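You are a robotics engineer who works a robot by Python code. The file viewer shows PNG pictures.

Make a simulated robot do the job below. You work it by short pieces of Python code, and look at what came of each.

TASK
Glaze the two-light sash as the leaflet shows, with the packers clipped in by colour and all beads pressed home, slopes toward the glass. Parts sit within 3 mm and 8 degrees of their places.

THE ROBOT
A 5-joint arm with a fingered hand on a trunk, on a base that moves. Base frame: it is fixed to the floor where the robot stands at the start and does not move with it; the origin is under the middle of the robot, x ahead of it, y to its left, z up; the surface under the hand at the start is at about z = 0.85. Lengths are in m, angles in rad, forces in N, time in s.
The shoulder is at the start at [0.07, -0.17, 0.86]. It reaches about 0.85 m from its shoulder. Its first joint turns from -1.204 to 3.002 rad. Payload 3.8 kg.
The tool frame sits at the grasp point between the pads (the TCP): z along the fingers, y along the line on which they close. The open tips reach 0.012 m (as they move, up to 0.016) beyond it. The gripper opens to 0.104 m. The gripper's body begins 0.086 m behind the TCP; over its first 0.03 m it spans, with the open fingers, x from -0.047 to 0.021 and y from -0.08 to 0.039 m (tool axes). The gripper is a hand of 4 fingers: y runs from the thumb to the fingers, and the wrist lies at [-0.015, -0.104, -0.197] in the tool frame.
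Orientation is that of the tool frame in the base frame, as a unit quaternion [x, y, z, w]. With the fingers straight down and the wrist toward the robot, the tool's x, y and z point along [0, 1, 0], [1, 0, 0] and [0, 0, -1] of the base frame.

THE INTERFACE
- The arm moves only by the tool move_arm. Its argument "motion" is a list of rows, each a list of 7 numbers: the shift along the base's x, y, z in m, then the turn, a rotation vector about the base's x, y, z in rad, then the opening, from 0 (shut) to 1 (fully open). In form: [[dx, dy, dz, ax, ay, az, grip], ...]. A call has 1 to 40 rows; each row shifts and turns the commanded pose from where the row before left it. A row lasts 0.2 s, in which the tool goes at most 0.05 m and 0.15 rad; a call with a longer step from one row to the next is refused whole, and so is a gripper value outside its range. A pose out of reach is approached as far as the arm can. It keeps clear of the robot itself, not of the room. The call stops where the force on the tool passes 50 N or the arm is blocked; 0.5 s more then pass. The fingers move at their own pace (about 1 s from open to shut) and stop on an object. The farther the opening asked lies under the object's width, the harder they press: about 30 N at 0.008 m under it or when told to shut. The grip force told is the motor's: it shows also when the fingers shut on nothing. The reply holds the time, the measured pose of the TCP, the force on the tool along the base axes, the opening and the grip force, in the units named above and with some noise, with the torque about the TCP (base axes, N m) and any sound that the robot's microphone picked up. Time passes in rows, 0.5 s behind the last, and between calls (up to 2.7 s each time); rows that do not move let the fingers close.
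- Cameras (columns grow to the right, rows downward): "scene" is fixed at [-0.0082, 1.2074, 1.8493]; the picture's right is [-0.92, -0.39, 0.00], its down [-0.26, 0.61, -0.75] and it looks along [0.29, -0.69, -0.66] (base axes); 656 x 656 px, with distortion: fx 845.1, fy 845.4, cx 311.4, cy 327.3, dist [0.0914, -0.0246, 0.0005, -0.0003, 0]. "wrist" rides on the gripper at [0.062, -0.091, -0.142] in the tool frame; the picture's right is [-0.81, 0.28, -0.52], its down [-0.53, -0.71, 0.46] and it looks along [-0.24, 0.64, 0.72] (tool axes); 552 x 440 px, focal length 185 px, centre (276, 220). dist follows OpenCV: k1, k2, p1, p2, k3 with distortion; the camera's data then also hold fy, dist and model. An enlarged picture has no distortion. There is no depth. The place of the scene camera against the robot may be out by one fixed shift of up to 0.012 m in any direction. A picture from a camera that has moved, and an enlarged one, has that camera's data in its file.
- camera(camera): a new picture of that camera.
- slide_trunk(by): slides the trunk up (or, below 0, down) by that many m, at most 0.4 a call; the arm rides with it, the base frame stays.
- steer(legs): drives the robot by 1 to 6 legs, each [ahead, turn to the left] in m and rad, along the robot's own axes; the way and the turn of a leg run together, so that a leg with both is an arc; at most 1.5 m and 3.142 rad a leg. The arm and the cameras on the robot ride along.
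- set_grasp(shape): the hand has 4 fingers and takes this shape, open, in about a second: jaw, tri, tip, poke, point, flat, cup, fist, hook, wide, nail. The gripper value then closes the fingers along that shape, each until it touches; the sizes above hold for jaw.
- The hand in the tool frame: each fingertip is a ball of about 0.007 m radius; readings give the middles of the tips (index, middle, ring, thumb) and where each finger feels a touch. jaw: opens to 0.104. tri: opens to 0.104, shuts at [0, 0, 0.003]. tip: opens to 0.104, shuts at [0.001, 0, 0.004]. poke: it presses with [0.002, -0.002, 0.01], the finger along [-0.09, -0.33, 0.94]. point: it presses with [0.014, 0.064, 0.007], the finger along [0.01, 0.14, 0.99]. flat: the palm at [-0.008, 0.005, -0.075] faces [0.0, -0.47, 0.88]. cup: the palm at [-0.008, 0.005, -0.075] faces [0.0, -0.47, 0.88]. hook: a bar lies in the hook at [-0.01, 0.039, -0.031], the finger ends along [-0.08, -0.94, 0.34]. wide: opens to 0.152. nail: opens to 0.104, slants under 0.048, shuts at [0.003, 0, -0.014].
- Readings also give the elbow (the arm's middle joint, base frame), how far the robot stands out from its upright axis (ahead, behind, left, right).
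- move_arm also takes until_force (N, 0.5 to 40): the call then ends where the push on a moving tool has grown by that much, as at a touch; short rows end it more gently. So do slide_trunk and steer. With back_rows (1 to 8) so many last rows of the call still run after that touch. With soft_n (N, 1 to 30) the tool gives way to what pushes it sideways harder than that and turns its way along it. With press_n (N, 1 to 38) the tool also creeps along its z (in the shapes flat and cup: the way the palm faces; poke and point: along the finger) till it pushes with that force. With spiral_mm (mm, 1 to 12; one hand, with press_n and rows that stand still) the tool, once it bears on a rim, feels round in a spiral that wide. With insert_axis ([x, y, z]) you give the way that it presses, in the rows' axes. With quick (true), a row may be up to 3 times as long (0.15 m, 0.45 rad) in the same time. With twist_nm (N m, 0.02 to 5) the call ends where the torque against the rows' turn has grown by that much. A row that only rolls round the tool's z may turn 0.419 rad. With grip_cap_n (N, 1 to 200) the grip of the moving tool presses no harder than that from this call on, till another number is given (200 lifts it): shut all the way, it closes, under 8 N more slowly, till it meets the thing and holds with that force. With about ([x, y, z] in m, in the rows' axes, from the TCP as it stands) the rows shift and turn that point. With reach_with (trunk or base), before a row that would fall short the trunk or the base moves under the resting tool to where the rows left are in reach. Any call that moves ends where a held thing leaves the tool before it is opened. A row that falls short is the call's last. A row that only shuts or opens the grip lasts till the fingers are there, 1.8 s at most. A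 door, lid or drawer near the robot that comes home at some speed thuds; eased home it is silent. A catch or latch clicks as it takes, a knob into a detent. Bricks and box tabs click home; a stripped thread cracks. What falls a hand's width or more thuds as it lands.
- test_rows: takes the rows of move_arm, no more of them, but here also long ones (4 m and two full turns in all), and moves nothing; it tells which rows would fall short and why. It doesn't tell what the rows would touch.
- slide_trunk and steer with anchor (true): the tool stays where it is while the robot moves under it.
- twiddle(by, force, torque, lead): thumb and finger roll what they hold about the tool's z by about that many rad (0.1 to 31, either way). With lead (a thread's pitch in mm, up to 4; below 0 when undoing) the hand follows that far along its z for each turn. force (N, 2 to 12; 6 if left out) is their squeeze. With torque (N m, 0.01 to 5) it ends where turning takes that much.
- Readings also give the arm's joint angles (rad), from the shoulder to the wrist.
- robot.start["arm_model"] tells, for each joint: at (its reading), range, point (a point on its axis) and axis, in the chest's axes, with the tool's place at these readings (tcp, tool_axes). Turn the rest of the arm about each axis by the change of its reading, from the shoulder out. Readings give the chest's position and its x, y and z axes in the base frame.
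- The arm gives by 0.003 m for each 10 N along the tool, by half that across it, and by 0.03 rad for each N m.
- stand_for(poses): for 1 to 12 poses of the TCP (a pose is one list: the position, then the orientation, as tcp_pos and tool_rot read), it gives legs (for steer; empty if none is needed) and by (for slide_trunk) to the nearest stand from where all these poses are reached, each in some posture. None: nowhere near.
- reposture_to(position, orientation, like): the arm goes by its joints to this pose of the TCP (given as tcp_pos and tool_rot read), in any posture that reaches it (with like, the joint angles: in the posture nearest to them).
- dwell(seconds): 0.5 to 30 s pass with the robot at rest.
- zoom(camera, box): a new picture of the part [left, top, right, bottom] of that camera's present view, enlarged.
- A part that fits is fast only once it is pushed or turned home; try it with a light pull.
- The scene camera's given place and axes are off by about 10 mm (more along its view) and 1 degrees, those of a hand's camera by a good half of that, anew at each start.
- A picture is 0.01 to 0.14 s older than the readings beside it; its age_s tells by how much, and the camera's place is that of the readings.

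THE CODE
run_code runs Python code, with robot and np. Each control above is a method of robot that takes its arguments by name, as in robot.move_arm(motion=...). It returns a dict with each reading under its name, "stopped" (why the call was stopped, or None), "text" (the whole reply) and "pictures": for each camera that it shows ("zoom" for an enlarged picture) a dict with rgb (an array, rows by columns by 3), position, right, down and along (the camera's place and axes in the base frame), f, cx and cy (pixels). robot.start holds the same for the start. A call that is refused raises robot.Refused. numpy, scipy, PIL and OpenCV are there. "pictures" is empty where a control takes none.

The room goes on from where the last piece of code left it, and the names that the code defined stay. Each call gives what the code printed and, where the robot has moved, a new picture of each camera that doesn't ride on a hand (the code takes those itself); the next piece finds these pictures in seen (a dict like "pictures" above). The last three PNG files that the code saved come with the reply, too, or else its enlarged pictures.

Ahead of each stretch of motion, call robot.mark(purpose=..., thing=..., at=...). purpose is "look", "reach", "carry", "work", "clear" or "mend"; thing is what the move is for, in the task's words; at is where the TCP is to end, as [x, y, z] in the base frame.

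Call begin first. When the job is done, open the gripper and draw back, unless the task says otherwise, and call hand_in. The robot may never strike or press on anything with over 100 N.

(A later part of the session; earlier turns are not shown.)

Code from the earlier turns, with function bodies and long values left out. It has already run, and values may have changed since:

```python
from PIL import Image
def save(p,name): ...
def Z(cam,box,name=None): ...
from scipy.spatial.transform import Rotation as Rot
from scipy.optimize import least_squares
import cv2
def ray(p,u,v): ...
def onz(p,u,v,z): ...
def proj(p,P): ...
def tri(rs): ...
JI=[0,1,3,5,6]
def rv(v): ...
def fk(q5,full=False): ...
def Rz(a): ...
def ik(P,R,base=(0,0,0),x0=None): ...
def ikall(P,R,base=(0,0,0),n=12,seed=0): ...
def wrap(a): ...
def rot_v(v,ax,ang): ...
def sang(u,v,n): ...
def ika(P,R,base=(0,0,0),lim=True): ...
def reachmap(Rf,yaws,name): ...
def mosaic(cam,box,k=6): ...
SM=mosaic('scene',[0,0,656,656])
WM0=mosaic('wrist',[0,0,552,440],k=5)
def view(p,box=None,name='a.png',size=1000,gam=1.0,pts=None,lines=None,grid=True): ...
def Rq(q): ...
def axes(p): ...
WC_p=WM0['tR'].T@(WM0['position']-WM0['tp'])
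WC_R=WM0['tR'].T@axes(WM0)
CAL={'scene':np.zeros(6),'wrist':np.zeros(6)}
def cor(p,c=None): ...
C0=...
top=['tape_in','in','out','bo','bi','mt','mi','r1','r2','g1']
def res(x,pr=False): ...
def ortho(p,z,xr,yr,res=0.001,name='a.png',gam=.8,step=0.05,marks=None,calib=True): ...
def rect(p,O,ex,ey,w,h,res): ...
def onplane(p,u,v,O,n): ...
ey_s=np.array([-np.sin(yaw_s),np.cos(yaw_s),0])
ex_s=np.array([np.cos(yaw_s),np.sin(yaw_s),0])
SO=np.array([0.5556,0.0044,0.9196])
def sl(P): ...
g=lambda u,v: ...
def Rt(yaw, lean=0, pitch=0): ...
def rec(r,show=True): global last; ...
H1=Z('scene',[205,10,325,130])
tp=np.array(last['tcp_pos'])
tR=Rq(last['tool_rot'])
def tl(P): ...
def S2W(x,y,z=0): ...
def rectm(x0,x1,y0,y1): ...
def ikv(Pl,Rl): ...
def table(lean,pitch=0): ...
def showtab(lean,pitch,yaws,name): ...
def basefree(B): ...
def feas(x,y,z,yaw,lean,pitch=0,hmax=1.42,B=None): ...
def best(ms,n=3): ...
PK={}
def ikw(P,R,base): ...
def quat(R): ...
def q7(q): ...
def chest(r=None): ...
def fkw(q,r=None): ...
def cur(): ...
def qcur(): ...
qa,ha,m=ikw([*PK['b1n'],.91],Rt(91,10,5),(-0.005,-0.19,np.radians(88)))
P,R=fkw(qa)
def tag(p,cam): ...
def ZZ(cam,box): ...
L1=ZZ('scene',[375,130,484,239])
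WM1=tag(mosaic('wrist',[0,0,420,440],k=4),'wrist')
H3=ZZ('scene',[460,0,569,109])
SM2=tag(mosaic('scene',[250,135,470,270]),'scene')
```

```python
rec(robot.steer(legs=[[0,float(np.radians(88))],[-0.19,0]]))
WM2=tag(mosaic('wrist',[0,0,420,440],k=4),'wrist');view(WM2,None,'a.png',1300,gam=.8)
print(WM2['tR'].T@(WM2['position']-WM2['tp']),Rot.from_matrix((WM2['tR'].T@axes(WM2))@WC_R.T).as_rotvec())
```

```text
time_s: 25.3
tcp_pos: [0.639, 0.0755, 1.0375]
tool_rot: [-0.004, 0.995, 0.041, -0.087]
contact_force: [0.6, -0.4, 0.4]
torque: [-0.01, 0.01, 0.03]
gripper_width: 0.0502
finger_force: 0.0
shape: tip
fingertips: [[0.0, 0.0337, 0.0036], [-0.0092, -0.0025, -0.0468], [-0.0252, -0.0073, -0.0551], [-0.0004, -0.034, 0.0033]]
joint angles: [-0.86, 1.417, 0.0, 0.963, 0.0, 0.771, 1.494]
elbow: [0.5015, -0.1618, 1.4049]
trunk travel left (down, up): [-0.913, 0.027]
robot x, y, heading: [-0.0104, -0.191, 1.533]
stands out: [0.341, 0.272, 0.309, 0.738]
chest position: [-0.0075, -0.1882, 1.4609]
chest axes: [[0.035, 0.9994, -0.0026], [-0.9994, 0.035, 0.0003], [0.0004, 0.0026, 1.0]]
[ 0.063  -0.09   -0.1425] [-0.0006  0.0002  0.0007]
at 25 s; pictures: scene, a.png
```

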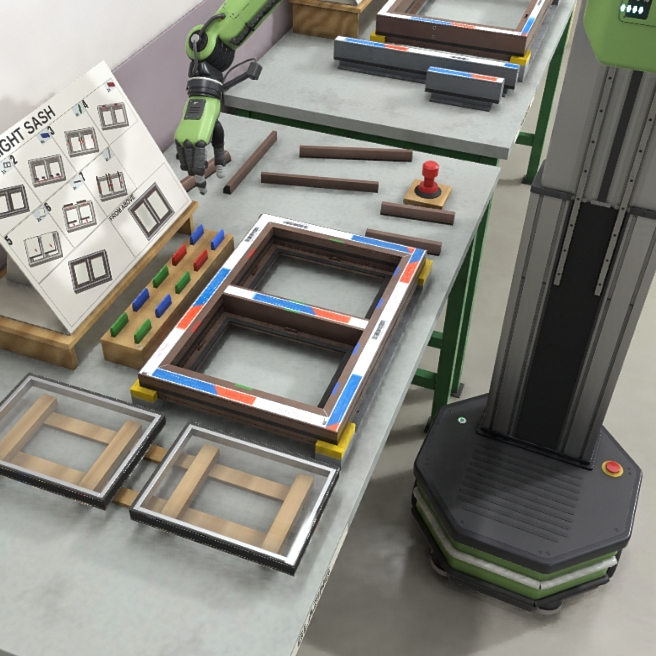

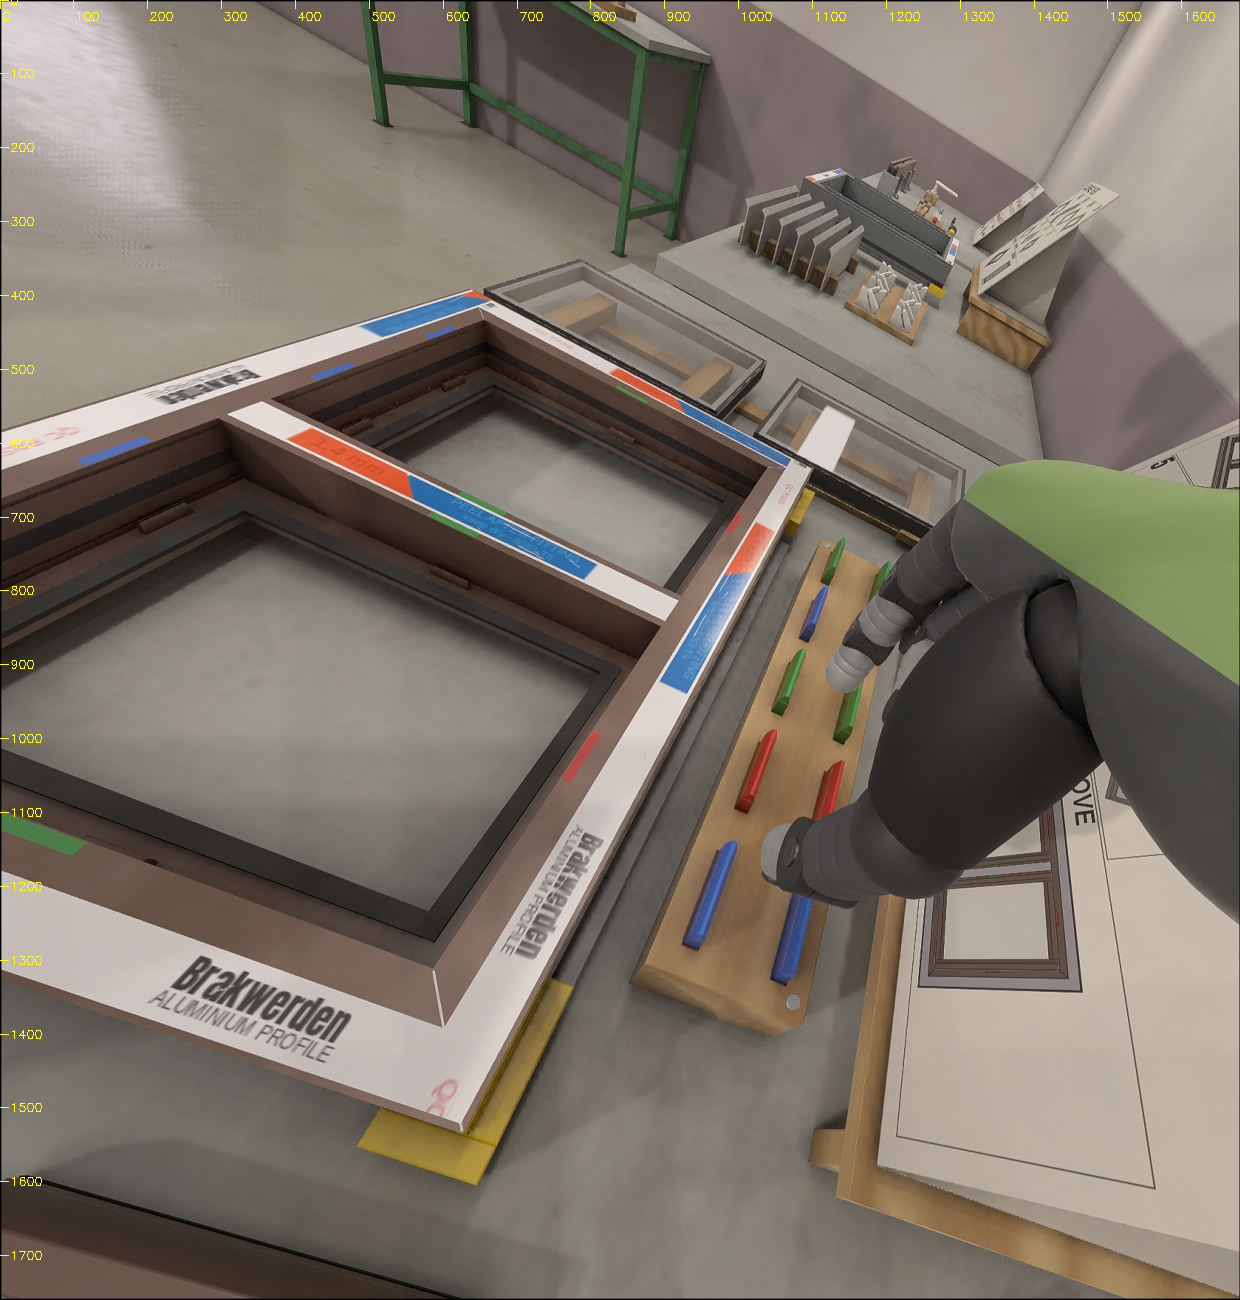

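```python
H4=ZZ('scene',[155,95,264,204]);view(H4,[150,250,500,656],'a.png',1015,gam=.7,grid=False)
# sash-top template in sash coordinates
TR=0.0002;TX=np.arange(-0.30,0.045,TR);TY=np.arange(-0.045,0.45,TR)
def warp_s(c,xs,ys,z=0.):
    X,Y=np.meshgrid(xs,ys,indexing='ij');P=SO+X[...,None]*ex_s+Y[...,None]*ey_s+np.array([0,0,z])
    uv=proj(c,P).astype(np.float32);uv[(P-c['position'])@c['along']<0.01]=-9
    H,W=c['rgb'].shape[:2];ok=(uv[...,0]>4)&(uv[...,0]<W-4)&(uv[...,1]>4)&(uv[...,1]<H-4)
    return cv2.remap(c['rgb'],uv[...,0]-.5,uv[...,1]-.5,cv2.INTER_LINEAR),ok
TPL,_=warp_s(cor(SM),TX,TY);TSRC=(cor(SM),SO.copy(),ex_s.copy(),ey_s.copy())
X,Y=np.meshgrid(TX,TY,indexing='ij')
TM=(X>-.2915)&(X<.034)&(Y>-.0335)&(Y<.438)&~((X>-.2573)&(X<.0003)&(((Y>-.0003)&(Y<.1873))|((Y>.2167)&(Y<.4048))))
gi=cv2.GaussianBlur(TPL.astype(np.float32),(0,0),2)
ev=sum(cv2.cornerMinEigenVal(gi[...,k],21) for k in range(3))*cv2.erode(TM.astype(np.uint8),np.ones((15,15)))
FP=[];e=ev.copy()
for i in range(70):
    a,b=np.unravel_index(e.argmax(),e.shape)
    if e[a,b]<=ev.max()*.02: break
    FP.append((a,b));e[max(a-70,0):a+70,max(b-70,0):b+70]=0
im=TPL.copy();im[~TM]//=2
for a,b in FP: cv2.circle(im,(int(b),int(a)),10,(0,255,0),3)
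Image.fromarray(im[::-1,::-1]).resize((1237,862)).save('b.png');print(len(FP))
view(WM2,[800,650,1300,1450],'c.png',1600,gam=.75,grid=False)
```

```text
70
at 25 s; pictures: a.png, b.png, c.png
```

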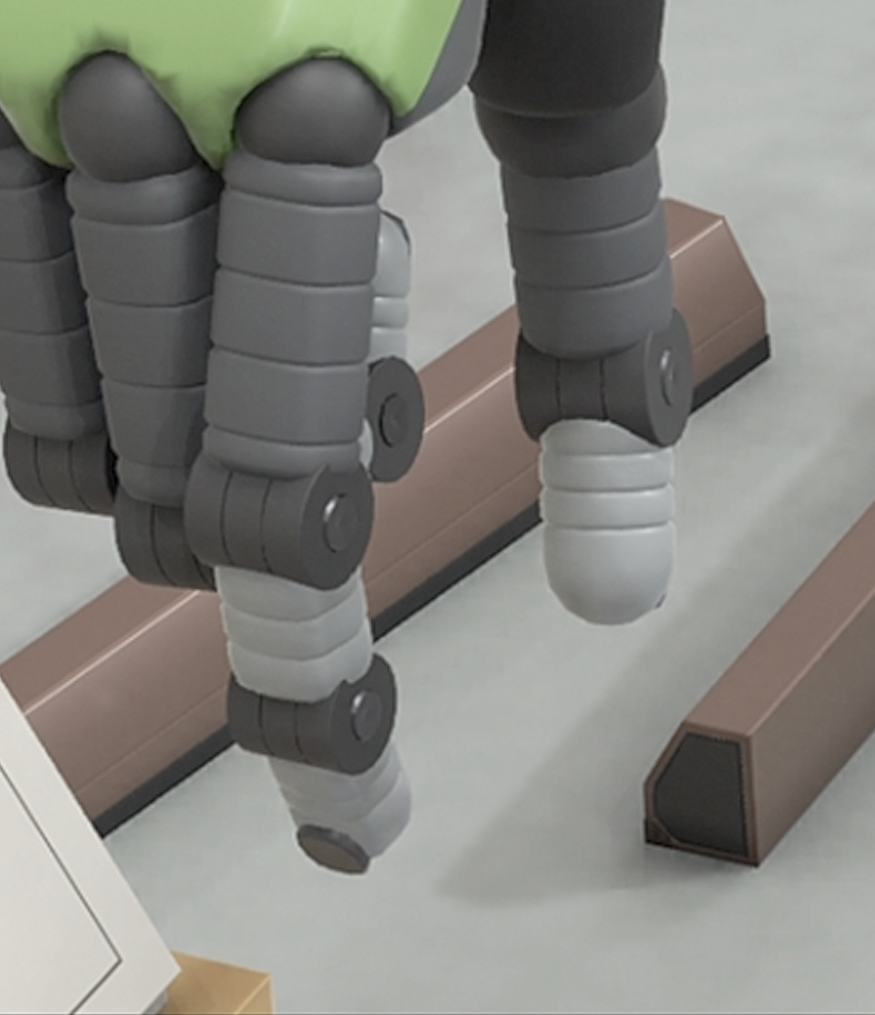

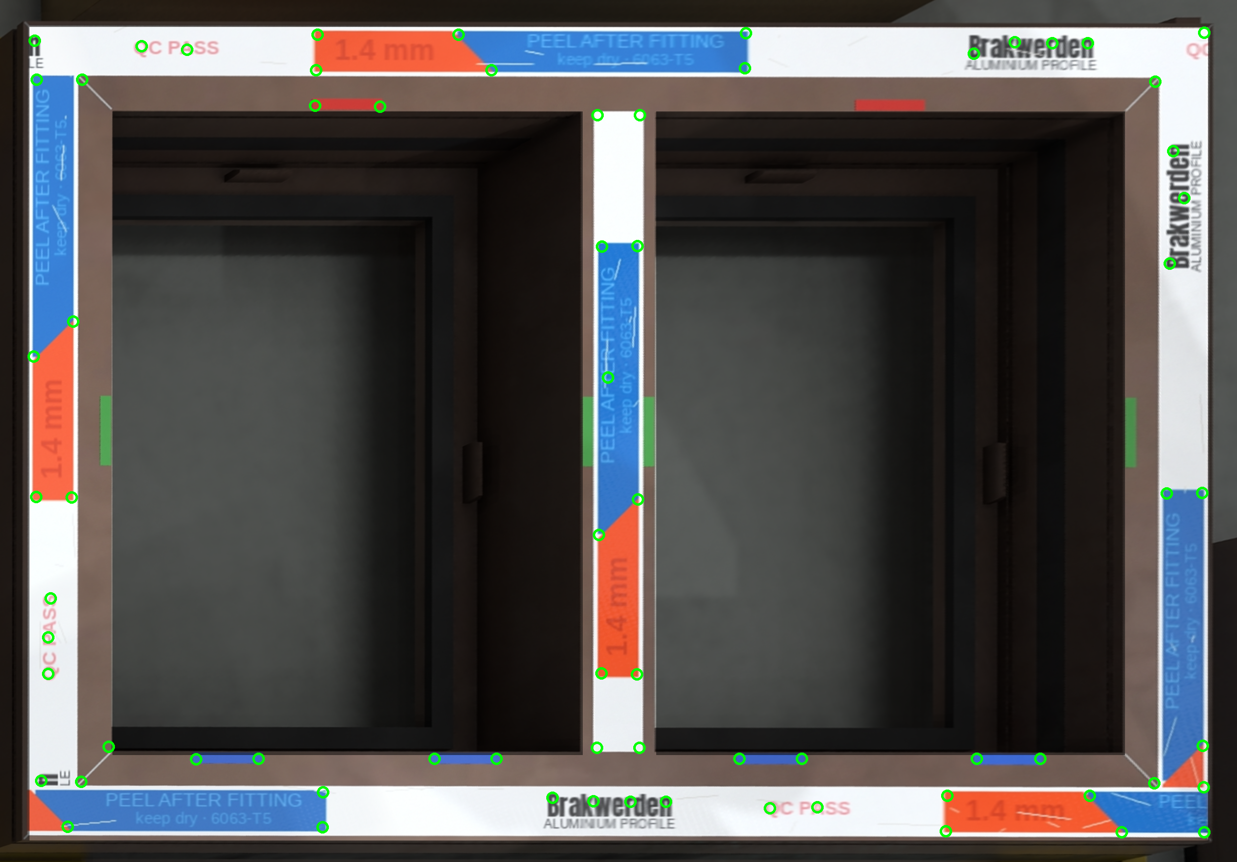

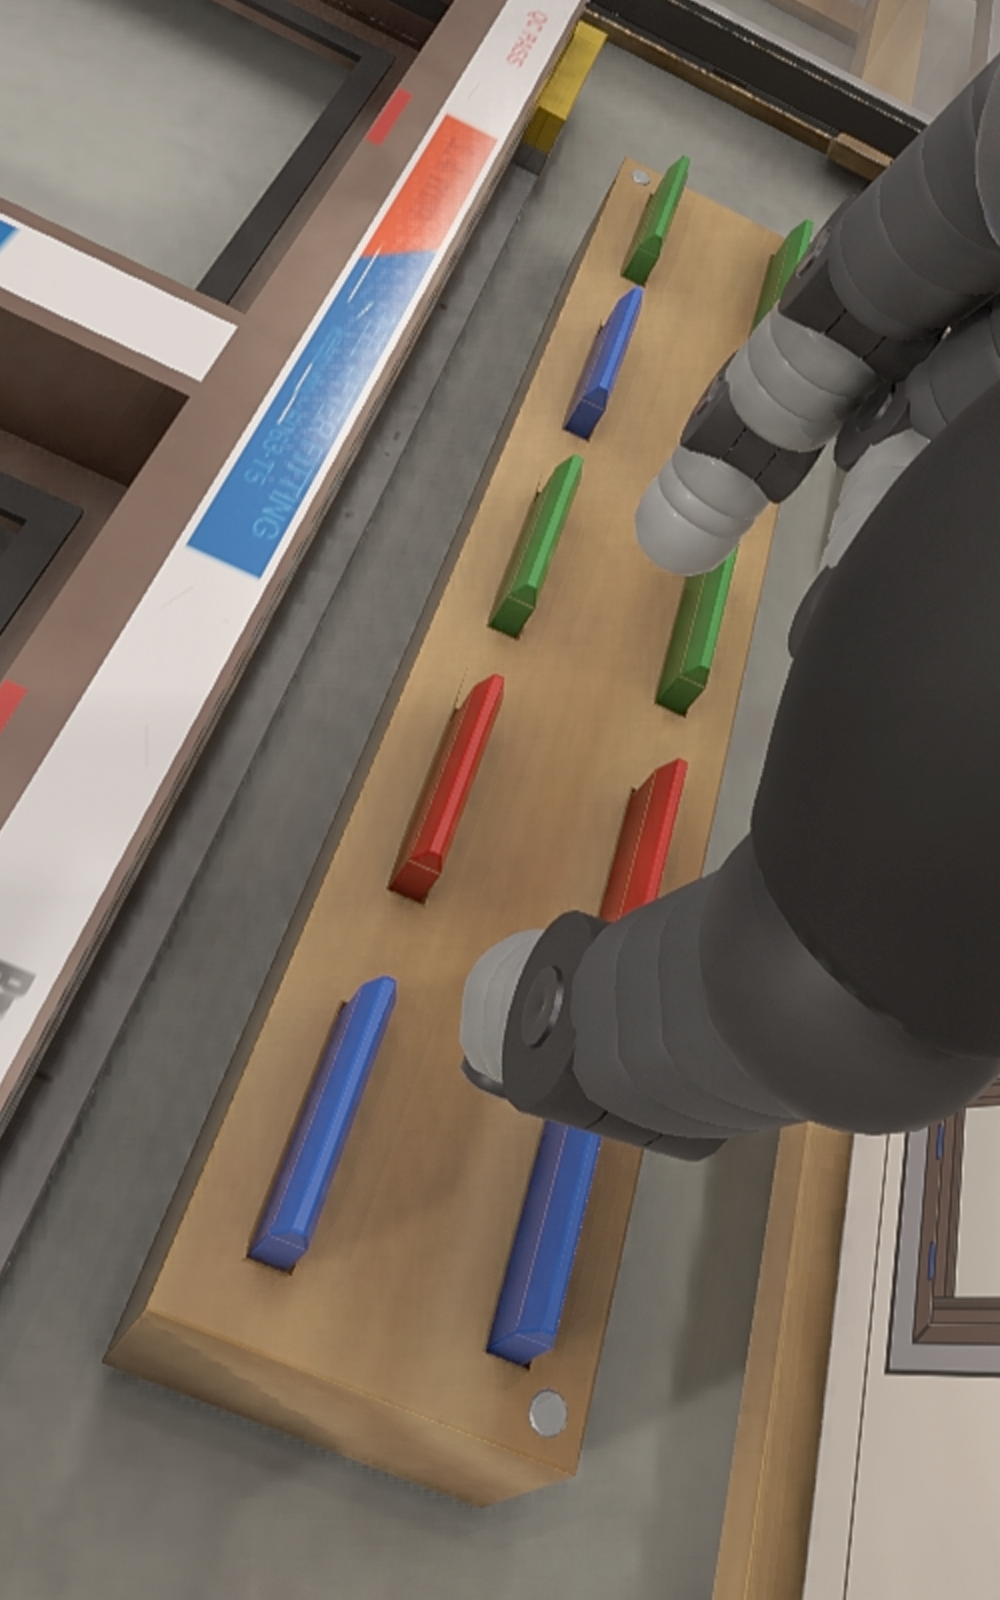

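```python
FP+= [(int(round((x-TX[0])/TR)),int(round((y-TY[0])/TR))) for x,y in [(.0025,.08),(.0025,.107),(-.115,-.0025),(-.142,-.0025),(-.115,.1895),(-.142,.1895),(-.115,.2145),(-.142,.2145),(-.115,.407),(-.142,.407)]]
TMe=cv2.erode(TM.astype(np.uint8),np.ones((3,3)))
def fpW(i): a,b=FP[i];return SO+TX[a]*ex_s+TY[b]*ey_s
def match(c,R=30,hw=40,thr=.85):
    out={}
    for i,(a,b) in enumerate(FP):
        P=fpW(i);d=(P-c['position'])@c['along']
        if d<.02: continue
        uv=proj(c,P);H,W=c['rgb'].shape[:2]
        if not(10<uv[0]<W-10 and 10<uv[1]<H-10): continue
        J=np.stack([proj(c,P+ex_s*TR)-uv,proj(c,P+ey_s*TR)-uv],1);sv=np.linalg.svd(J)[1]
        if sv[1]<0.11: continue
        k=np.arange(-hw-R,hw+R+1)*TR;im,ok=warp_s(c,TX[a]+k,TY[b]+k)
        if not ok[R:-R,R:-R].all(): continue
        t=TPL[a-hw:a+hw+1,b-hw:b+hw+1].astype(np.float32);m=TMe[a-hw:a+hw+1,b-hw:b+hw+1].astype(np.float32)
        if t.shape[:2]!=(2*hw+1,2*hw+1): continue
        im=im.astype(np.float32)
        if sv[1]>.5: im=cv2.GaussianBlur(im,(0,0),1.0)
        s=np.nan_to_num(cv2.matchTemplate(im,t,cv2.TM_CCOEFF_NORMED,mask=np.dstack([m]*3)),nan=-1,posinf=-1,neginf=-1)
        u,v=np.unravel_index(s.argmax(),s.shape)
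        if s[u,v]<thr or min(u,v)<1 or max(u,v)>=2*R: continue
        du=.5*(s[u-1,v]-s[u+1,v])/(s[u-1,v]-2*s[u,v]+s[u+1,v]-1e-9);dv=.5*(s[u,v-1]-s[u,v+1])/(s[u,v-1]-2*s[u,v]+s[u,v+1]-1e-9)
        Pm=P+(u+du-R)*TR*ex_s+(v+dv-R)*TR*ey_s
        out[i]=(proj(c,Pm),s[u,v],Pm-P,J)
    return out
VIEWS={'SM':SM,'W0':WM0,'W1':WM1,'W2':WM2}
OBS={}
def add(n,v,uv,sg=1.5): OBS.setdefault(n,{})[v]=(np.array(uv,float),sg)
for n,(a,b) in C0.items():
    if n in top: continue
    add(n,'SM',a,2 if n[0]!='n' else 4);add(n,'W0',b,2 if n[0]!='n' else 4)
for v in ('W0','W2'):
    m=match(cor(VIEWS[v]),R=40);print(v,len(m),np.median([x[2] for x in m.values()],0))
    for i,x in m.items():
        add('f%d'%i,v,x[0],1.0);a,b=FP[i];add('f%d'%i,'SM',proj(TSRC[0],TSRC[1]+TX[a]*TSRC[2]+TY[b]*TSRC[3]),0.7)
A=lambda u,v:(u/2,50+v/2);Bq=lambda u,v:(400+u/2,250+v/2);Cq=lambda u,v:(800+u/2,650+v/2)
s2=lambda u,v:proj(SM,ray(SM2,u,v)[0]+ray(SM2,u,v)[1])
sm=lambda u,v:(950+u,450+v)
add('b3a','W1',Bq(451,323));add('b3b','W1',Bq(448,264));add('b3c','W1',Bq(1063,601));add('b3d','W1',Bq(1054,648));add('b5b','W1',Bq(877,617))
add('leaf','W1',A(797,220));add('leaf','W2',(897*1.354,1136*1.354),3)
add('A1','SM',sm(134,450));add('A1','W1',Bq(880,303));add('A2','SM',sm(137,501));add('A2','W1',Bq(873,349));add('A3','SM',sm(321,276));add('A3','W1',Bq(1168,473));add('A4','SM',sm(325,324));add('A4','W1',Bq(1159,513))
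add('D1','SM',s2(768,291));add('D1','W1',Bq(81,738));add('D2','SM',s2(762,344));add('D2','W1',Bq(101,810))
add('E1','SM',s2(965,162));add('E1','W1',Bq(573,1158));add('E2','SM',s2(969,89));add('E2','W1',Bq(654,1117))
add('H1','W1',A(802,603));add('H1','W0',(1167,1443));add('H2','W1',A(240,694));add('H2','W0',(964,1941))
add('sc1','W1',A(601,286));add('sc1','W0',(977,1116));add('sc1','W2',Cq(547,1414))
add('sc2','SM',(620+513/2.5,1700+908/2.5));add('sc2','W2',Cq(641,177))
add('stand','W2',Cq(151,1310),2);add('st2','W2',Cq(577,1474),2);add('st2','W1',A(643,296));add('st2','W0',(1002,1113),2)
add('yl','W1',A(570,466));add('yl','W0',(1048,1436));add('yl','W2',(479*1.354,1185*1.354),3)
TABLE=['b3a','b3d','b5a','A2','A4','D2','E1']
TIPOBS=[('SM',WM0,[0,-.0582,.002],(1738,733),4),('SM',WM0,[.006,.0576,.0033],(1377,672),4),('W0',None,[0,-.0582,.002],(1272,1615),8),('W0',None,[.006,.0576,.0033],(1430,1035),5),('W0',None,[-.0114,.059,.0038],(1492,1070),5),
 ('W2',None,[0,.0337,.0036],Cq(688,523),2)]
def toSM(p,u,v): o,d=ray(p,u,v);return proj(SM,o+d)
H1.update(tp=tp,tR=tR)
TIPOBS+=[('SM',H1,[0,.0337,.0036],toSM(H1,341*.656,871*.656),3),('SM',H1,[-.0004,-.034,.0033],toSM(H1,617*.656,927*.656),3),
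('SM',H3,[0,.0337,.0036],toSM(H3,194*.729,442*.729),3),('SM',H3,[-.0004,-.034,.0033],toSM(H3,435*.729,497*.729),3),
('SM',H4,[0,.0337,.0036],toSM(H4,150+353/2.5,250+808/2.5),4),('SM',H4,[-.0004,-.034,.0033],toSM(H4,150+610/2.5,250+561/2.5),3)]
def toolfromcam(p):  # tool pose implied by the picture's own camera pose
    R=axes(p)@WC_R.T;return p['position']-R@WC_p,R
def runBA():
    names=[n for n in OBS if len(OBS[n])>1];wv=[v for v in VIEWS if v!='SM'];nv=len(wv)
    def cams(x):
        c={'SM':cor(SM,x[:6])}
        for k,v in enumerate(wv): c[v]=cor(VIEWS[v],x[6:12]+x[14+6*k:20+6*k])
        return c
    byv={v:([i for i,n in enumerate(names) if v in OBS[n]],np.array([OBS[n][v][0] for n in names if v in OBS[n]]),np.array([OBS[n][v][1] for n in names if v in OBS[n]])) for v in VIEWS}
    isf=np.array([n[0]=='f' for n in names]);ist=np.array([n in TABLE for n in names])
    def res(x,pr=False):
        c=cams(x);P=x[14+6*nv:].reshape(-1,3);r=[]
        for v,(I,uv,sg) in byv.items():
            e=proj(c[v],P[I])-uv;r.append((e/sg[:,None]).ravel())
            if pr: print(v,'rms',np.sqrt((e**2).mean()),[(names[i],np.round(q,1).tolist()) for i,q in zip(I,e) if np.abs(q).max()>2.5])
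        r.append((P[isf,2]-x[12])/.0001);r.append((P[ist,2]-x[13])/.0003)
        for v,p,t,uv,sg in TIPOBS:
            if v=='SM': e=proj(c[v],p['tp']+p['tR']@t)-uv;sg=np.hypot(sg,4)
            else: o,R=toolfromcam(VIEWS[v]);e=proj(cor(VIEWS[v],x[6:12]),o+R@t)-uv;sg=np.hypot(sg,4)
            r.append(e/sg)
            if pr: print('tip',v,e)
        r+=[x[:3]/.012,x[3:6]/.015,x[6:9]/[.005,.005,.01],x[9:12]/.009,(x[14:14+6*nv].reshape(-1,6)/[.001,.001,.001,.002,.002,.002]).ravel()]
        return np.concatenate(r)
    x0=np.r_[CAL['scene'],CAL['wrist'],.9196,.8527,np.zeros(6*nv)];c=cams(x0)
    x0=np.r_[x0,np.ravel([tri([ray(c[v],*o[0]) for v,o in OBS[n].items()])[0] for n in names])]
    s=least_squares(res,x0,loss='soft_l1',x_scale=.001);res(s.x,True)
    print(s.x[:14]);print(np.sqrt(np.diag(np.linalg.inv(s.jac.T@s.jac)))[:14]);print(s.x[14:14+6*nv].reshape(-1,6))
    return s.x,dict(zip(names,s.x[14+6*nv:].reshape(-1,3))),cams(s.x)
xb,PB,CB=runBA()
```

```text
W0 14 [-0.0001  0.0001  0.    ]
W2 60 [0.0027 0.001  0.    ]
SM rms 0.3354590373351804 []
W0 rms 0.7959534967021581 [('b3b', [1.3, 2.8])]
W1 rms 0.4753949678430642 []
W2 rms 0.3460887189330951 [('yl', [-2.6, -0.7])]
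tip SM [-1.7352 -1.7794]
tip SM [4.7182 0.8711]
tip W0 [  8.4433 -14.2698]
tip W0 [-0.5636  5.4438]
tip W0 [-2.0996  8.4732]
tip W2 [ 1.8137 -0.5458]
tip SM [-2.0334 -3.6059]
tip SM [ 2.944  -3.8527]
tip SM [-0.228   2.1038]
tip SM [2.3866 3.0151]
tip SM [-1.2137  0.223 ]
tip SM [0.4646 2.7607]
[ 0.0024  0.0169 -0.0088  0.0014  0.0132  0.0028 -0.      0.004   0.0084  0.0032 -0.0015  0.0061  0.9181  0.85  ]
[0.0034 0.0015 0.0041 0.0006 0.0018 0.0014 0.0007 0.0008 0.001  0.0018 0.0017 0.0019 0.001  0.001 ]
[[-0.0001 -0.0001  0.0003 -0.0008 -0.0006  0.0005]
 [-0.0002  0.0001 -0.0001  0.      0.0001 -0.0003]
 [-0.0003 -0.0001 -0.0007  0.0014  0.0001  0.0001]]
at 25 s; pictures: none, as the robot has not moved
```

```python
CAL['scene']=xb[:6].copy();CAL['wrist']=xb[6:12].copy();ZT=xb[12];sc=cor(SM)
def old2new(x,y): uv=proj(TSRC[0],TSRC[1]+x*TSRC[2]+y*TSRC[3]);return onz(sc,*uv,ZT)
cs=[old2new(*p) for p in [(0,0),(0,.404),(-.257,0),(-.257,.404)]];print(np.array(cs))
d=(cs[1]-cs[0])+(cs[3]-cs[2]);yaw_s=np.arctan2(-d[0],d[1]);d=(cs[0]-cs[2])+(cs[1]-cs[3]);print(np.degrees(yaw_s),np.degrees(np.arctan2(d[1],d[0])))
SO=cs[0].copy();ey_s=np.array([-np.sin(yaw_s),np.cos(yaw_s),0]);ex_s=np.array([np.cos(yaw_s),np.sin(yaw_s),0])
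TPL,_=warp_s(sc,TX,TY);TSRC=(sc,SO.copy(),ex_s.copy(),ey_s.copy())
T=TPL.astype(float)
marks={'red':T[...,0]-T[...,1:].max(-1)>70,'green':T[...,1]-T[...,[0,2]].max(-1)>30,'blue':(T[...,2]-T[...,:2].max(-1)>45)}
inner=(X>-.265)&(X<.008)&(Y>-.008)&(Y<.412)&~((Y>.1925)&(Y<.2115))
for k,m in marks.items():
    n,lab,stt,cen=cv2.connectedComponentsWithStats((m&inner).astype(np.uint8))
    for s_,c_ in zip(stt[1:],cen[1:]):
        if s_[4]>1500: print(k,'x %.4f..%.4f y %.4f..%.4f  centre %.4f %.4f'%(TX[s_[1]],TX[s_[1]+s_[3]-1],TY[s_[0]],TY[s_[0]+s_[2]-1],TX[0]+c_[1]*TR,TY[0]+c_[0]*TR))
print({n:sl(PB[n]) for n in ['sc1','sc2','stand','st2','gask']})
for n in ['A1','A2','A3','A4','b3a','b3b','b3c','b3d','b5a','b5b','D1','D2','E1','E2','H1','H2']: print(n,PB[n])
```

```text
[[0.5547 0.006  0.9181]
 [0.5477 0.4139 0.9181]
 [0.2953 0.0019 0.9181]
 [0.2884 0.4097 0.9181]]
0.9739049622740704 0.9300547502651455
red x -0.2280..-0.1710 y 0.2116..0.2128  centre -0.1998 0.2122
red x 0.0006..0.0052 y 0.0806..0.1086  centre 0.0029 0.0947
red x 0.0010..0.0056 y 0.3000..0.3282  centre 0.0032 0.3141
green x -0.1432..-0.1154 y -0.0046..-0.0004  centre -0.1292 -0.0024
green x -0.1430..-0.1150 y 0.1900..0.1924  centre -0.1290 0.1912
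green x -0.1428..-0.1150 y 0.2146..0.2192  centre -0.1288 0.2169
green x -0.1426..-0.1146 y 0.4094..0.4120  centre -0.1285 0.4107
blue x -0.2634..-0.2590 y 0.0330..0.0612  centre -0.2612 0.0472
blue x -0.2632..-0.2588 y 0.1292..0.1572  centre -0.2610 0.1432
blue x -0.2630..-0.2586 y 0.2524..0.2804  centre -0.2609 0.2665
blue x -0.2628..-0.2586 y 0.3486..0.3766  centre -0.2607 0.3626
blue x -0.1700..-0.0528 y 0.2116..0.2126  centre -0.1133 0.2121
{'sc1': array([ 0.1395,  0.0358, -0.0206]), 'sc2': array([ 0.0776,  0.3724, -0.02  ]), 'stand': array([ 0.0703,  0.029 , -0.0205]), 'st2': array([ 0.1466,  0.029 , -0.0206]), 'gask': array([-0.0135,  0.0127, -0.0378])}
A1 [ 0.891  -0.2444  0.8714]
A2 [ 0.8915 -0.2434  0.85  ]
A3 [ 0.8891 -0.3946  0.8711]
A4 [ 0.8891 -0.3948  0.8501]
b3a [ 0.7299 -0.1583  0.8501]
b3b [ 0.7299 -0.1577  0.8715]
b3c [ 0.7342 -0.4144  0.8715]
b3d [ 0.7346 -0.4148  0.85  ]
b5a [ 0.6539 -0.3604  0.85  ]
b5b [ 0.6597 -0.3768  0.8714]
D1 [ 0.439  -0.2895  0.872 ]
D2 [ 0.4396 -0.2888  0.85  ]
E1 [ 0.4097 -0.4408  0.8501]
E2 [ 0.4154 -0.4578  0.8716]
H1 [ 0.6241 -0.0864  0.8711]
H2 [ 0.4723 -0.0902  0.8715]
at 25 s; pictures: none, as the robot has not moved
```

```python
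G=TPL.astype(float).mean(-1)
def edge(prof,coord,lo,hi):
    g=np.abs(np.gradient(prof));m=(coord>lo)&(coord<hi);i=np.argmax(g*m);w=g[i-2:i+3];return (coord[i-2:i+3]*w).sum()/w.sum()
for y0,y1 in [(.01,.06),(.13,.18),(.23,.28),(.35,.40)]:
    p=G[:,(TY>y0)&(TY<y1)].mean(1);print('y',y0,'far %.4f tape %.4f near tape %.4f'%(edge(p,TX,-.002,.002),edge(p,TX,.01,.018),edge(p,TX,-.277,-.268)))
for y0,y1 in [(.07,.12),(.29,.34)]:
    p=G[:,(TY>y0)&(TY<y1)].mean(1);print('near %.4f'%edge(p,TX,-.261,-.256))
for x0,x1 in [(-.08,-.03),(-.23,-.17)]:
    p=G[(TX>x0)&(TX<x1)].mean(0);print('x',x0,['%.4f'%edge(p,TY,*b) for b in [(-.002,.002),(.187,.1915),(.2175,.222),(.406,.411)]])
from scipy.spatial import ConvexHull
from scipy.ndimage import map_coordinates
def packerV(L=.0444,T=.007,Hs=.0173,Ht=.0243,Tt=.0025,z0=0.):
    pr=[(-T/2,z0),(T/2,z0),(T/2,Hs),(Tt/2,Ht),(-Tt/2,Ht),(-T/2,Hs)]
    return np.array([[x,y,z] for y in (-L/2,L/2) for x,z in pr])
def cscore(rgb,col):
    I=rgb.astype(np.float32);k={'r':0,'g':1,'b':2}[col];o=np.delete(I,k,-1)
    s=(I[...,k]-o.max(-1))/(I.max(-1)+15)
    return s
CTH={'r':.42,'g':.17,'b':.22}
def silpts(c,V,S,th,R,step=4):
    uv=proj(c,V);h=ConvexHull(uv).vertices;out=[]
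    for a,b in zip(h,np.roll(h,-1)):
        e=uv[b]-uv[a];L=np.linalg.norm(e)
        if L<6: continue
        n=np.array([e[1],-e[0]])/L;ks=np.arange(-R,R+.1,.5)
        for t in np.linspace(0,1,max(int(L/step),2)+2)[1:-1]:
            q=uv[a]+e*t;pts=q+ks[:,None]*n-.5
            v=map_coordinates(S,[pts[:,1],pts[:,0]],order=1,cval=np.nan)
            I=np.where((v[:-1]>th)&(v[1:]<=th))[0]
            if not len(I): continue
            i=I[np.argmin(np.abs(ks[I]))];g=-np.gradient(np.nan_to_num(v));lo,hi=max(i-4,0),min(i+6,len(ks));w=np.clip(g[lo:hi],0,None)**2
            out.append((a,b,q+n*(ks[lo:hi]*w).sum()/w.sum()))
    return out
def fitsil(views,Vf,x0,col,prior,Rs=(12,6,3),pr=False):
    Ss=[cscore(c['rgb'],col) for c in views];x=np.array(x0,float)
    for R in Rs:
        O=[silpts(c,Vf(x),S,CTH[col],R) for c,S in zip(views,Ss)]
        O=[(np.array([o[0] for o in Q],int),np.array([o[1] for o in Q],int),np.array([o[2] for o in Q]).reshape(-1,2)) for Q in O]
        def res(x):
            r=[(x-x0)/prior];V=Vf(x)
            for c,(a,b,q) in zip(views,O):
                uv=proj(c,V);e=uv[b]-uv[a];e/=np.linalg.norm(e,axis=1,keepdims=True);d=q-uv[a];r.append((d[:,0]*e[:,1]-d[:,1]*e[:,0])/.7)
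            return np.concatenate(r)
        s=least_squares(res,x,loss='cauchy',x_scale=prior);x=s.x
    return x,[len(o[0]) for o in O],np.median(np.abs(s.fun[len(x):]))*.7
def crop(c,P,r):
    uv=proj(c,P);x0,y0=int(max(uv[0]-r,0)),int(max(uv[1]-r,0));o=dict(c);o['rgb']=c['rgb'][y0:int(uv[1]+r),x0:int(uv[0]+r)];o['cx']=c['cx']-x0;o['cy']=c['cy']-y0;return o
ZS=ZT-.0204
PKF={}
for n,(x,y) in PK.items():
    P=np.array([x-.0003,y+.004*(y/.35)+.001,ZS]);vs=[crop(CB[v],P,200) for v in ('SM','W0','W2') if 0<proj(CB[v],P)[0]<CB[v]['rgb'].shape[1]]
    Vf=lambda x:np.array([x[0],x[1],ZS])+packerV(x[3],x[4],x[5],x[6],x[7])@Rz(x[2]).T
    r=fitsil(vs,Vf,[P[0],P[1],yaw_s,.0444,.007,.0128,.0197,.0025],n[0],np.array([.005,.005,.05,.002,.001,.001,.001,.001]),Rs=(16,8,4,3));PKF[n]=r[0];print(n,r,sl([*r[0][:2],ZS]))
```

```text
y 0.01 far -0.0000 tape 0.0141 near tape -0.2725
y 0.13 far 0.0002 tape 0.0143 near tape -0.2722
y 0.23 far 0.0003 tape 0.0144 near tape -0.2721
y 0.35 far 0.0006 tape 0.0147 near tape -0.2719
near -0.2584
near -0.2580
x -0.08 ['0.0002', '0.1894', '0.2196', '0.4088']
x -0.23 ['0.0006', '0.1898', '0.2199', '0.4092']
g0n (array([0.6351, 0.3525, 0.0144, 0.0436, 0.0067, 0.0127, 0.02  , 0.0023]), [94, 25], np.float64(0.1048290895733981)) [ 0.0863  0.3451 -0.0204]
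g0f (array([0.6795, 0.3527, 0.014 , 0.0433, 0.0075, 0.0121, 0.0198, 0.002 ]), [96, 62, 8], np.float64(0.21370226368363276)) [ 0.1307  0.3445 -0.0204]
b0n (array([0.6363, 0.282 , 0.0174, 0.0441, 0.0073, 0.0119, 0.0198, 0.0026]), [90, 117, 31], np.float64(0.1588616772917204)) [ 0.0864  0.2745 -0.0204]
b0f (array([0.6806, 0.2824, 0.0144, 0.0427, 0.0078, 0.0125, 0.0199, 0.002 ]), [90, 113, 0], np.float64(0.1919873111844259)) [ 0.1306  0.2741 -0.0204]
g1n (array([0.6375, 0.2116, 0.0153, 0.0437, 0.0071, 0.0097, 0.0195, 0.0026]), [86, 104, 31], np.float64(0.1786135686927004)) [ 0.0863  0.2041 -0.0204]
g1f (array([0.6816, 0.2124, 0.0145, 0.0428, 0.0073, 0.0121, 0.0198, 0.002 ]), [85, 96, 25], np.float64(0.19999962392904272)) [ 0.1304  0.2042 -0.0204]
rn (array([0.6386, 0.1416, 0.0154, 0.0434, 0.0077, 0.0101, 0.0194, 0.0027]), [81, 93, 56], np.float64(0.17255508224511873)) [ 0.0862  0.1341 -0.0204]
rf (array([0.6827, 0.1423, 0.017 , 0.0432, 0.0078, 0.0117, 0.0197, 0.0022]), [82, 86, 39], np.float64(0.2132211774691619)) [ 0.1304  0.134  -0.0204]
b1n (array([0.6396, 0.0714, 0.0152, 0.0437, 0.0075, 0.011 , 0.0195, 0.0029]), [80, 86, 54], np.float64(0.16286898676029793)) [ 0.0861  0.0639 -0.0204]
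b1f (array([0.6837, 0.0721, 0.0163, 0.0437, 0.0076, 0.0125, 0.0196, 0.0028]), [80, 79, 64], np.float64(0.1076605341314334)) [ 0.1302  0.0638 -0.0204]
at 25 s; pictures: none, as the robot has not moved
```

```python
SO=SO-ex_s*.0001+ey_s*.0001;yaw_s-=.002;ey_s=np.array([-np.sin(yaw_s),np.cos(yaw_s),0]);ex_s=np.array([np.cos(yaw_s),np.sin(yaw_s),0])
TPL,_=warp_s(sc,TX,TY);TSRC=(sc,SO.copy(),ex_s.copy(),ey_s.copy())
OX,OY,MU=.2585,.1892,.0302;DW=.0046;ZF=-.0405
# seat: (x,y,direction away from wall in sash frame [deg])
SEAT={'B1':(-OX+DW,.0466,0),'B2':(-OX+DW,.1426,0),'B3':(-OX+DW,.266,0),'B4':(-OX+DW,.362,0),'G1':(-OX/2,DW,90),'G2':(-OX/2,OY-DW,-90),'G3':(-OX/2,OY+MU+DW,90),'G4':(-OX/2,2*OY+MU-DW,-90),'R1':(-DW,OY/2,180),'R2':(-DW,1.5*OY+MU,180)}
def prismE(V):
    n=len(V)//2;return [(V[i],V[(i+1)%n]) for i in range(n)]+[(V[n+i],V[n+(i+1)%n]) for i in range(n)]+[(V[i],V[n+i]) for i in range(n)]
def seatV(k,V,dz=0): x,y,a=SEAT[k];return S2W(x,y,ZF+dz)+V@Rz(yaw_s+np.radians(a)).T
TONG=packerV(.0242,.0028,.0038,.0068,.0011)
def tiles(items,name='a.png',n=3,gam=.6,size=450):
    ims=[]
    for c,P,r,lines in items:
        uv=proj(c,P);rp=r*c['f']/((P-c['position'])@c['along']);im=view(c,[uv[0]-rp,uv[1]-rp,uv[0]+rp,uv[1]+rp],None,size,gam=gam,lines=lines,grid=False)
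        o=np.zeros((size,size,3),np.uint8);o[:im.shape[0],:im.shape[1]]=im[:size,:size];ims.append(o)
    while len(ims)%n: ims.append(ims[0]*0)
    Image.fromarray(np.vstack([np.hstack(ims[i:i+n]) for i in range(0,len(ims),n)])).save(name)
tiles([(CB[v],seatV(k,TONG).mean(0),.018,prismE(seatV(k,TONG))) for v,k in [('W0','R1'),('W0','G1'),('W2','B2'),('W2','G2'),('SM','R2'),('SM','G3')]])
```

```text
at 25 s; pictures: a.png
```

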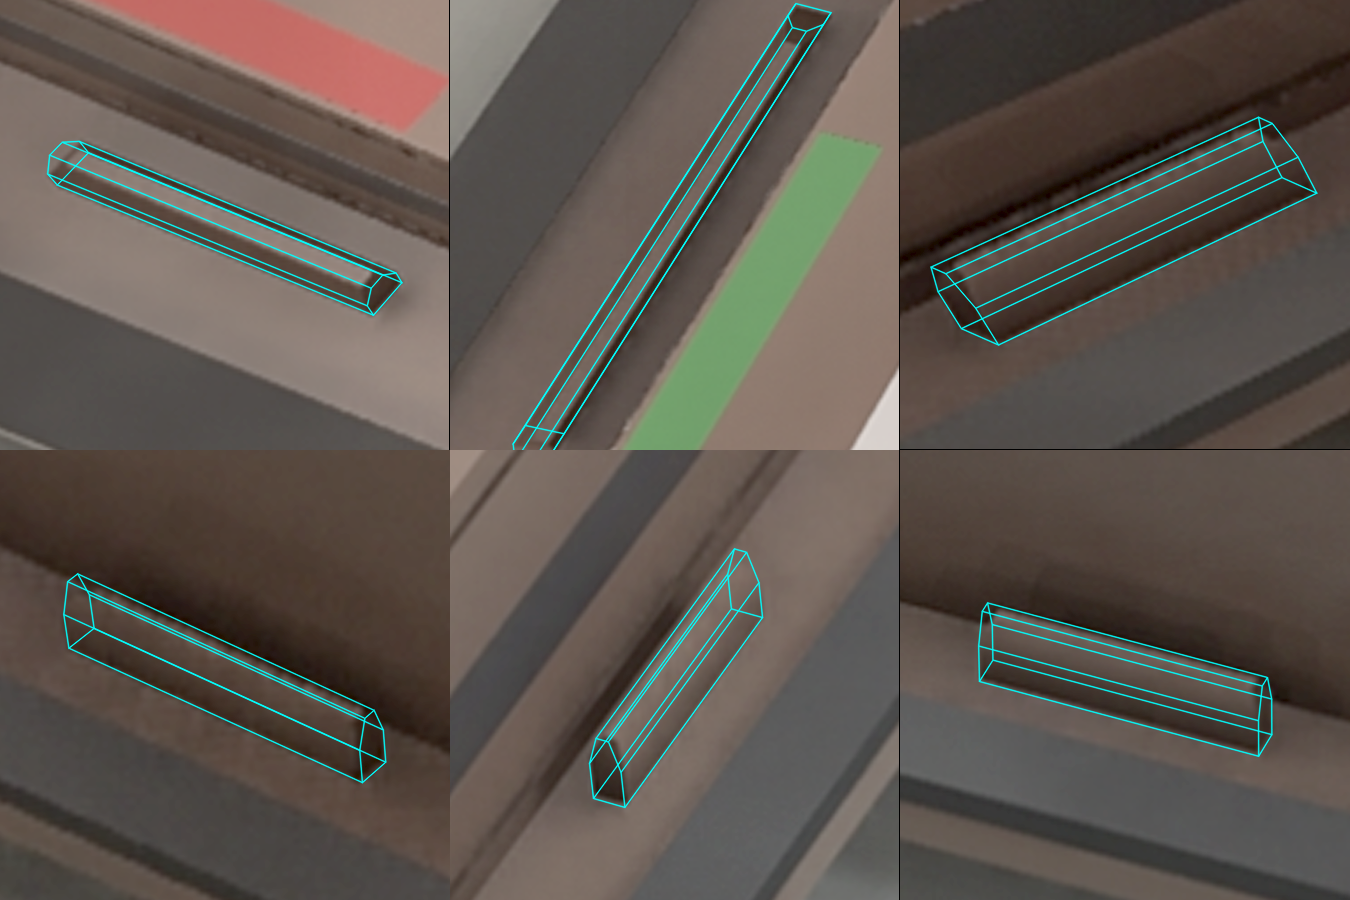

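```python
def sphere_lines(c,P,r,n=36):
    d=P-c['position'];d/=np.linalg.norm(d);a=np.cross(d,[0,0,1.]);a/=np.linalg.norm(a);b=np.cross(d,a)
    Q=[P+r*(np.cos(t)*a+np.sin(t)*b) for t in np.linspace(0,2*np.pi,n+1)];return list(zip(Q[:-1:2],Q[1::2]))
F1=ZZ('wrist',[240,200,350,310]);f1=cor(F1);o,R=toolfromcam(F1)
view(f1,None,'a.png',1300,gam=.7,lines=sphere_lines(f1,o+R@F1['tips'][0],.0068)+sphere_lines(f1,o+R@F1['tips'][3],.0075),grid=False)
h4=cor(H4);o,R=H4['tp'],H4['tR']
view(h4,[200,400,480,640],'b.png',1000,gam=.7,lines=sphere_lines(h4,o+R@H4['tips'][0],.0068)+sphere_lines(h4,o+R@H4['tips'][3],.0075),grid=False)
print(F1['tp'],toolfromcam(F1)[0],F1['rgb'].shape)
```

```text
[0.639  0.0755 1.0375] [0.6397 0.0767 1.0379] (440, 552, 3)
at 25 s; pictures: a.png, b.png
```

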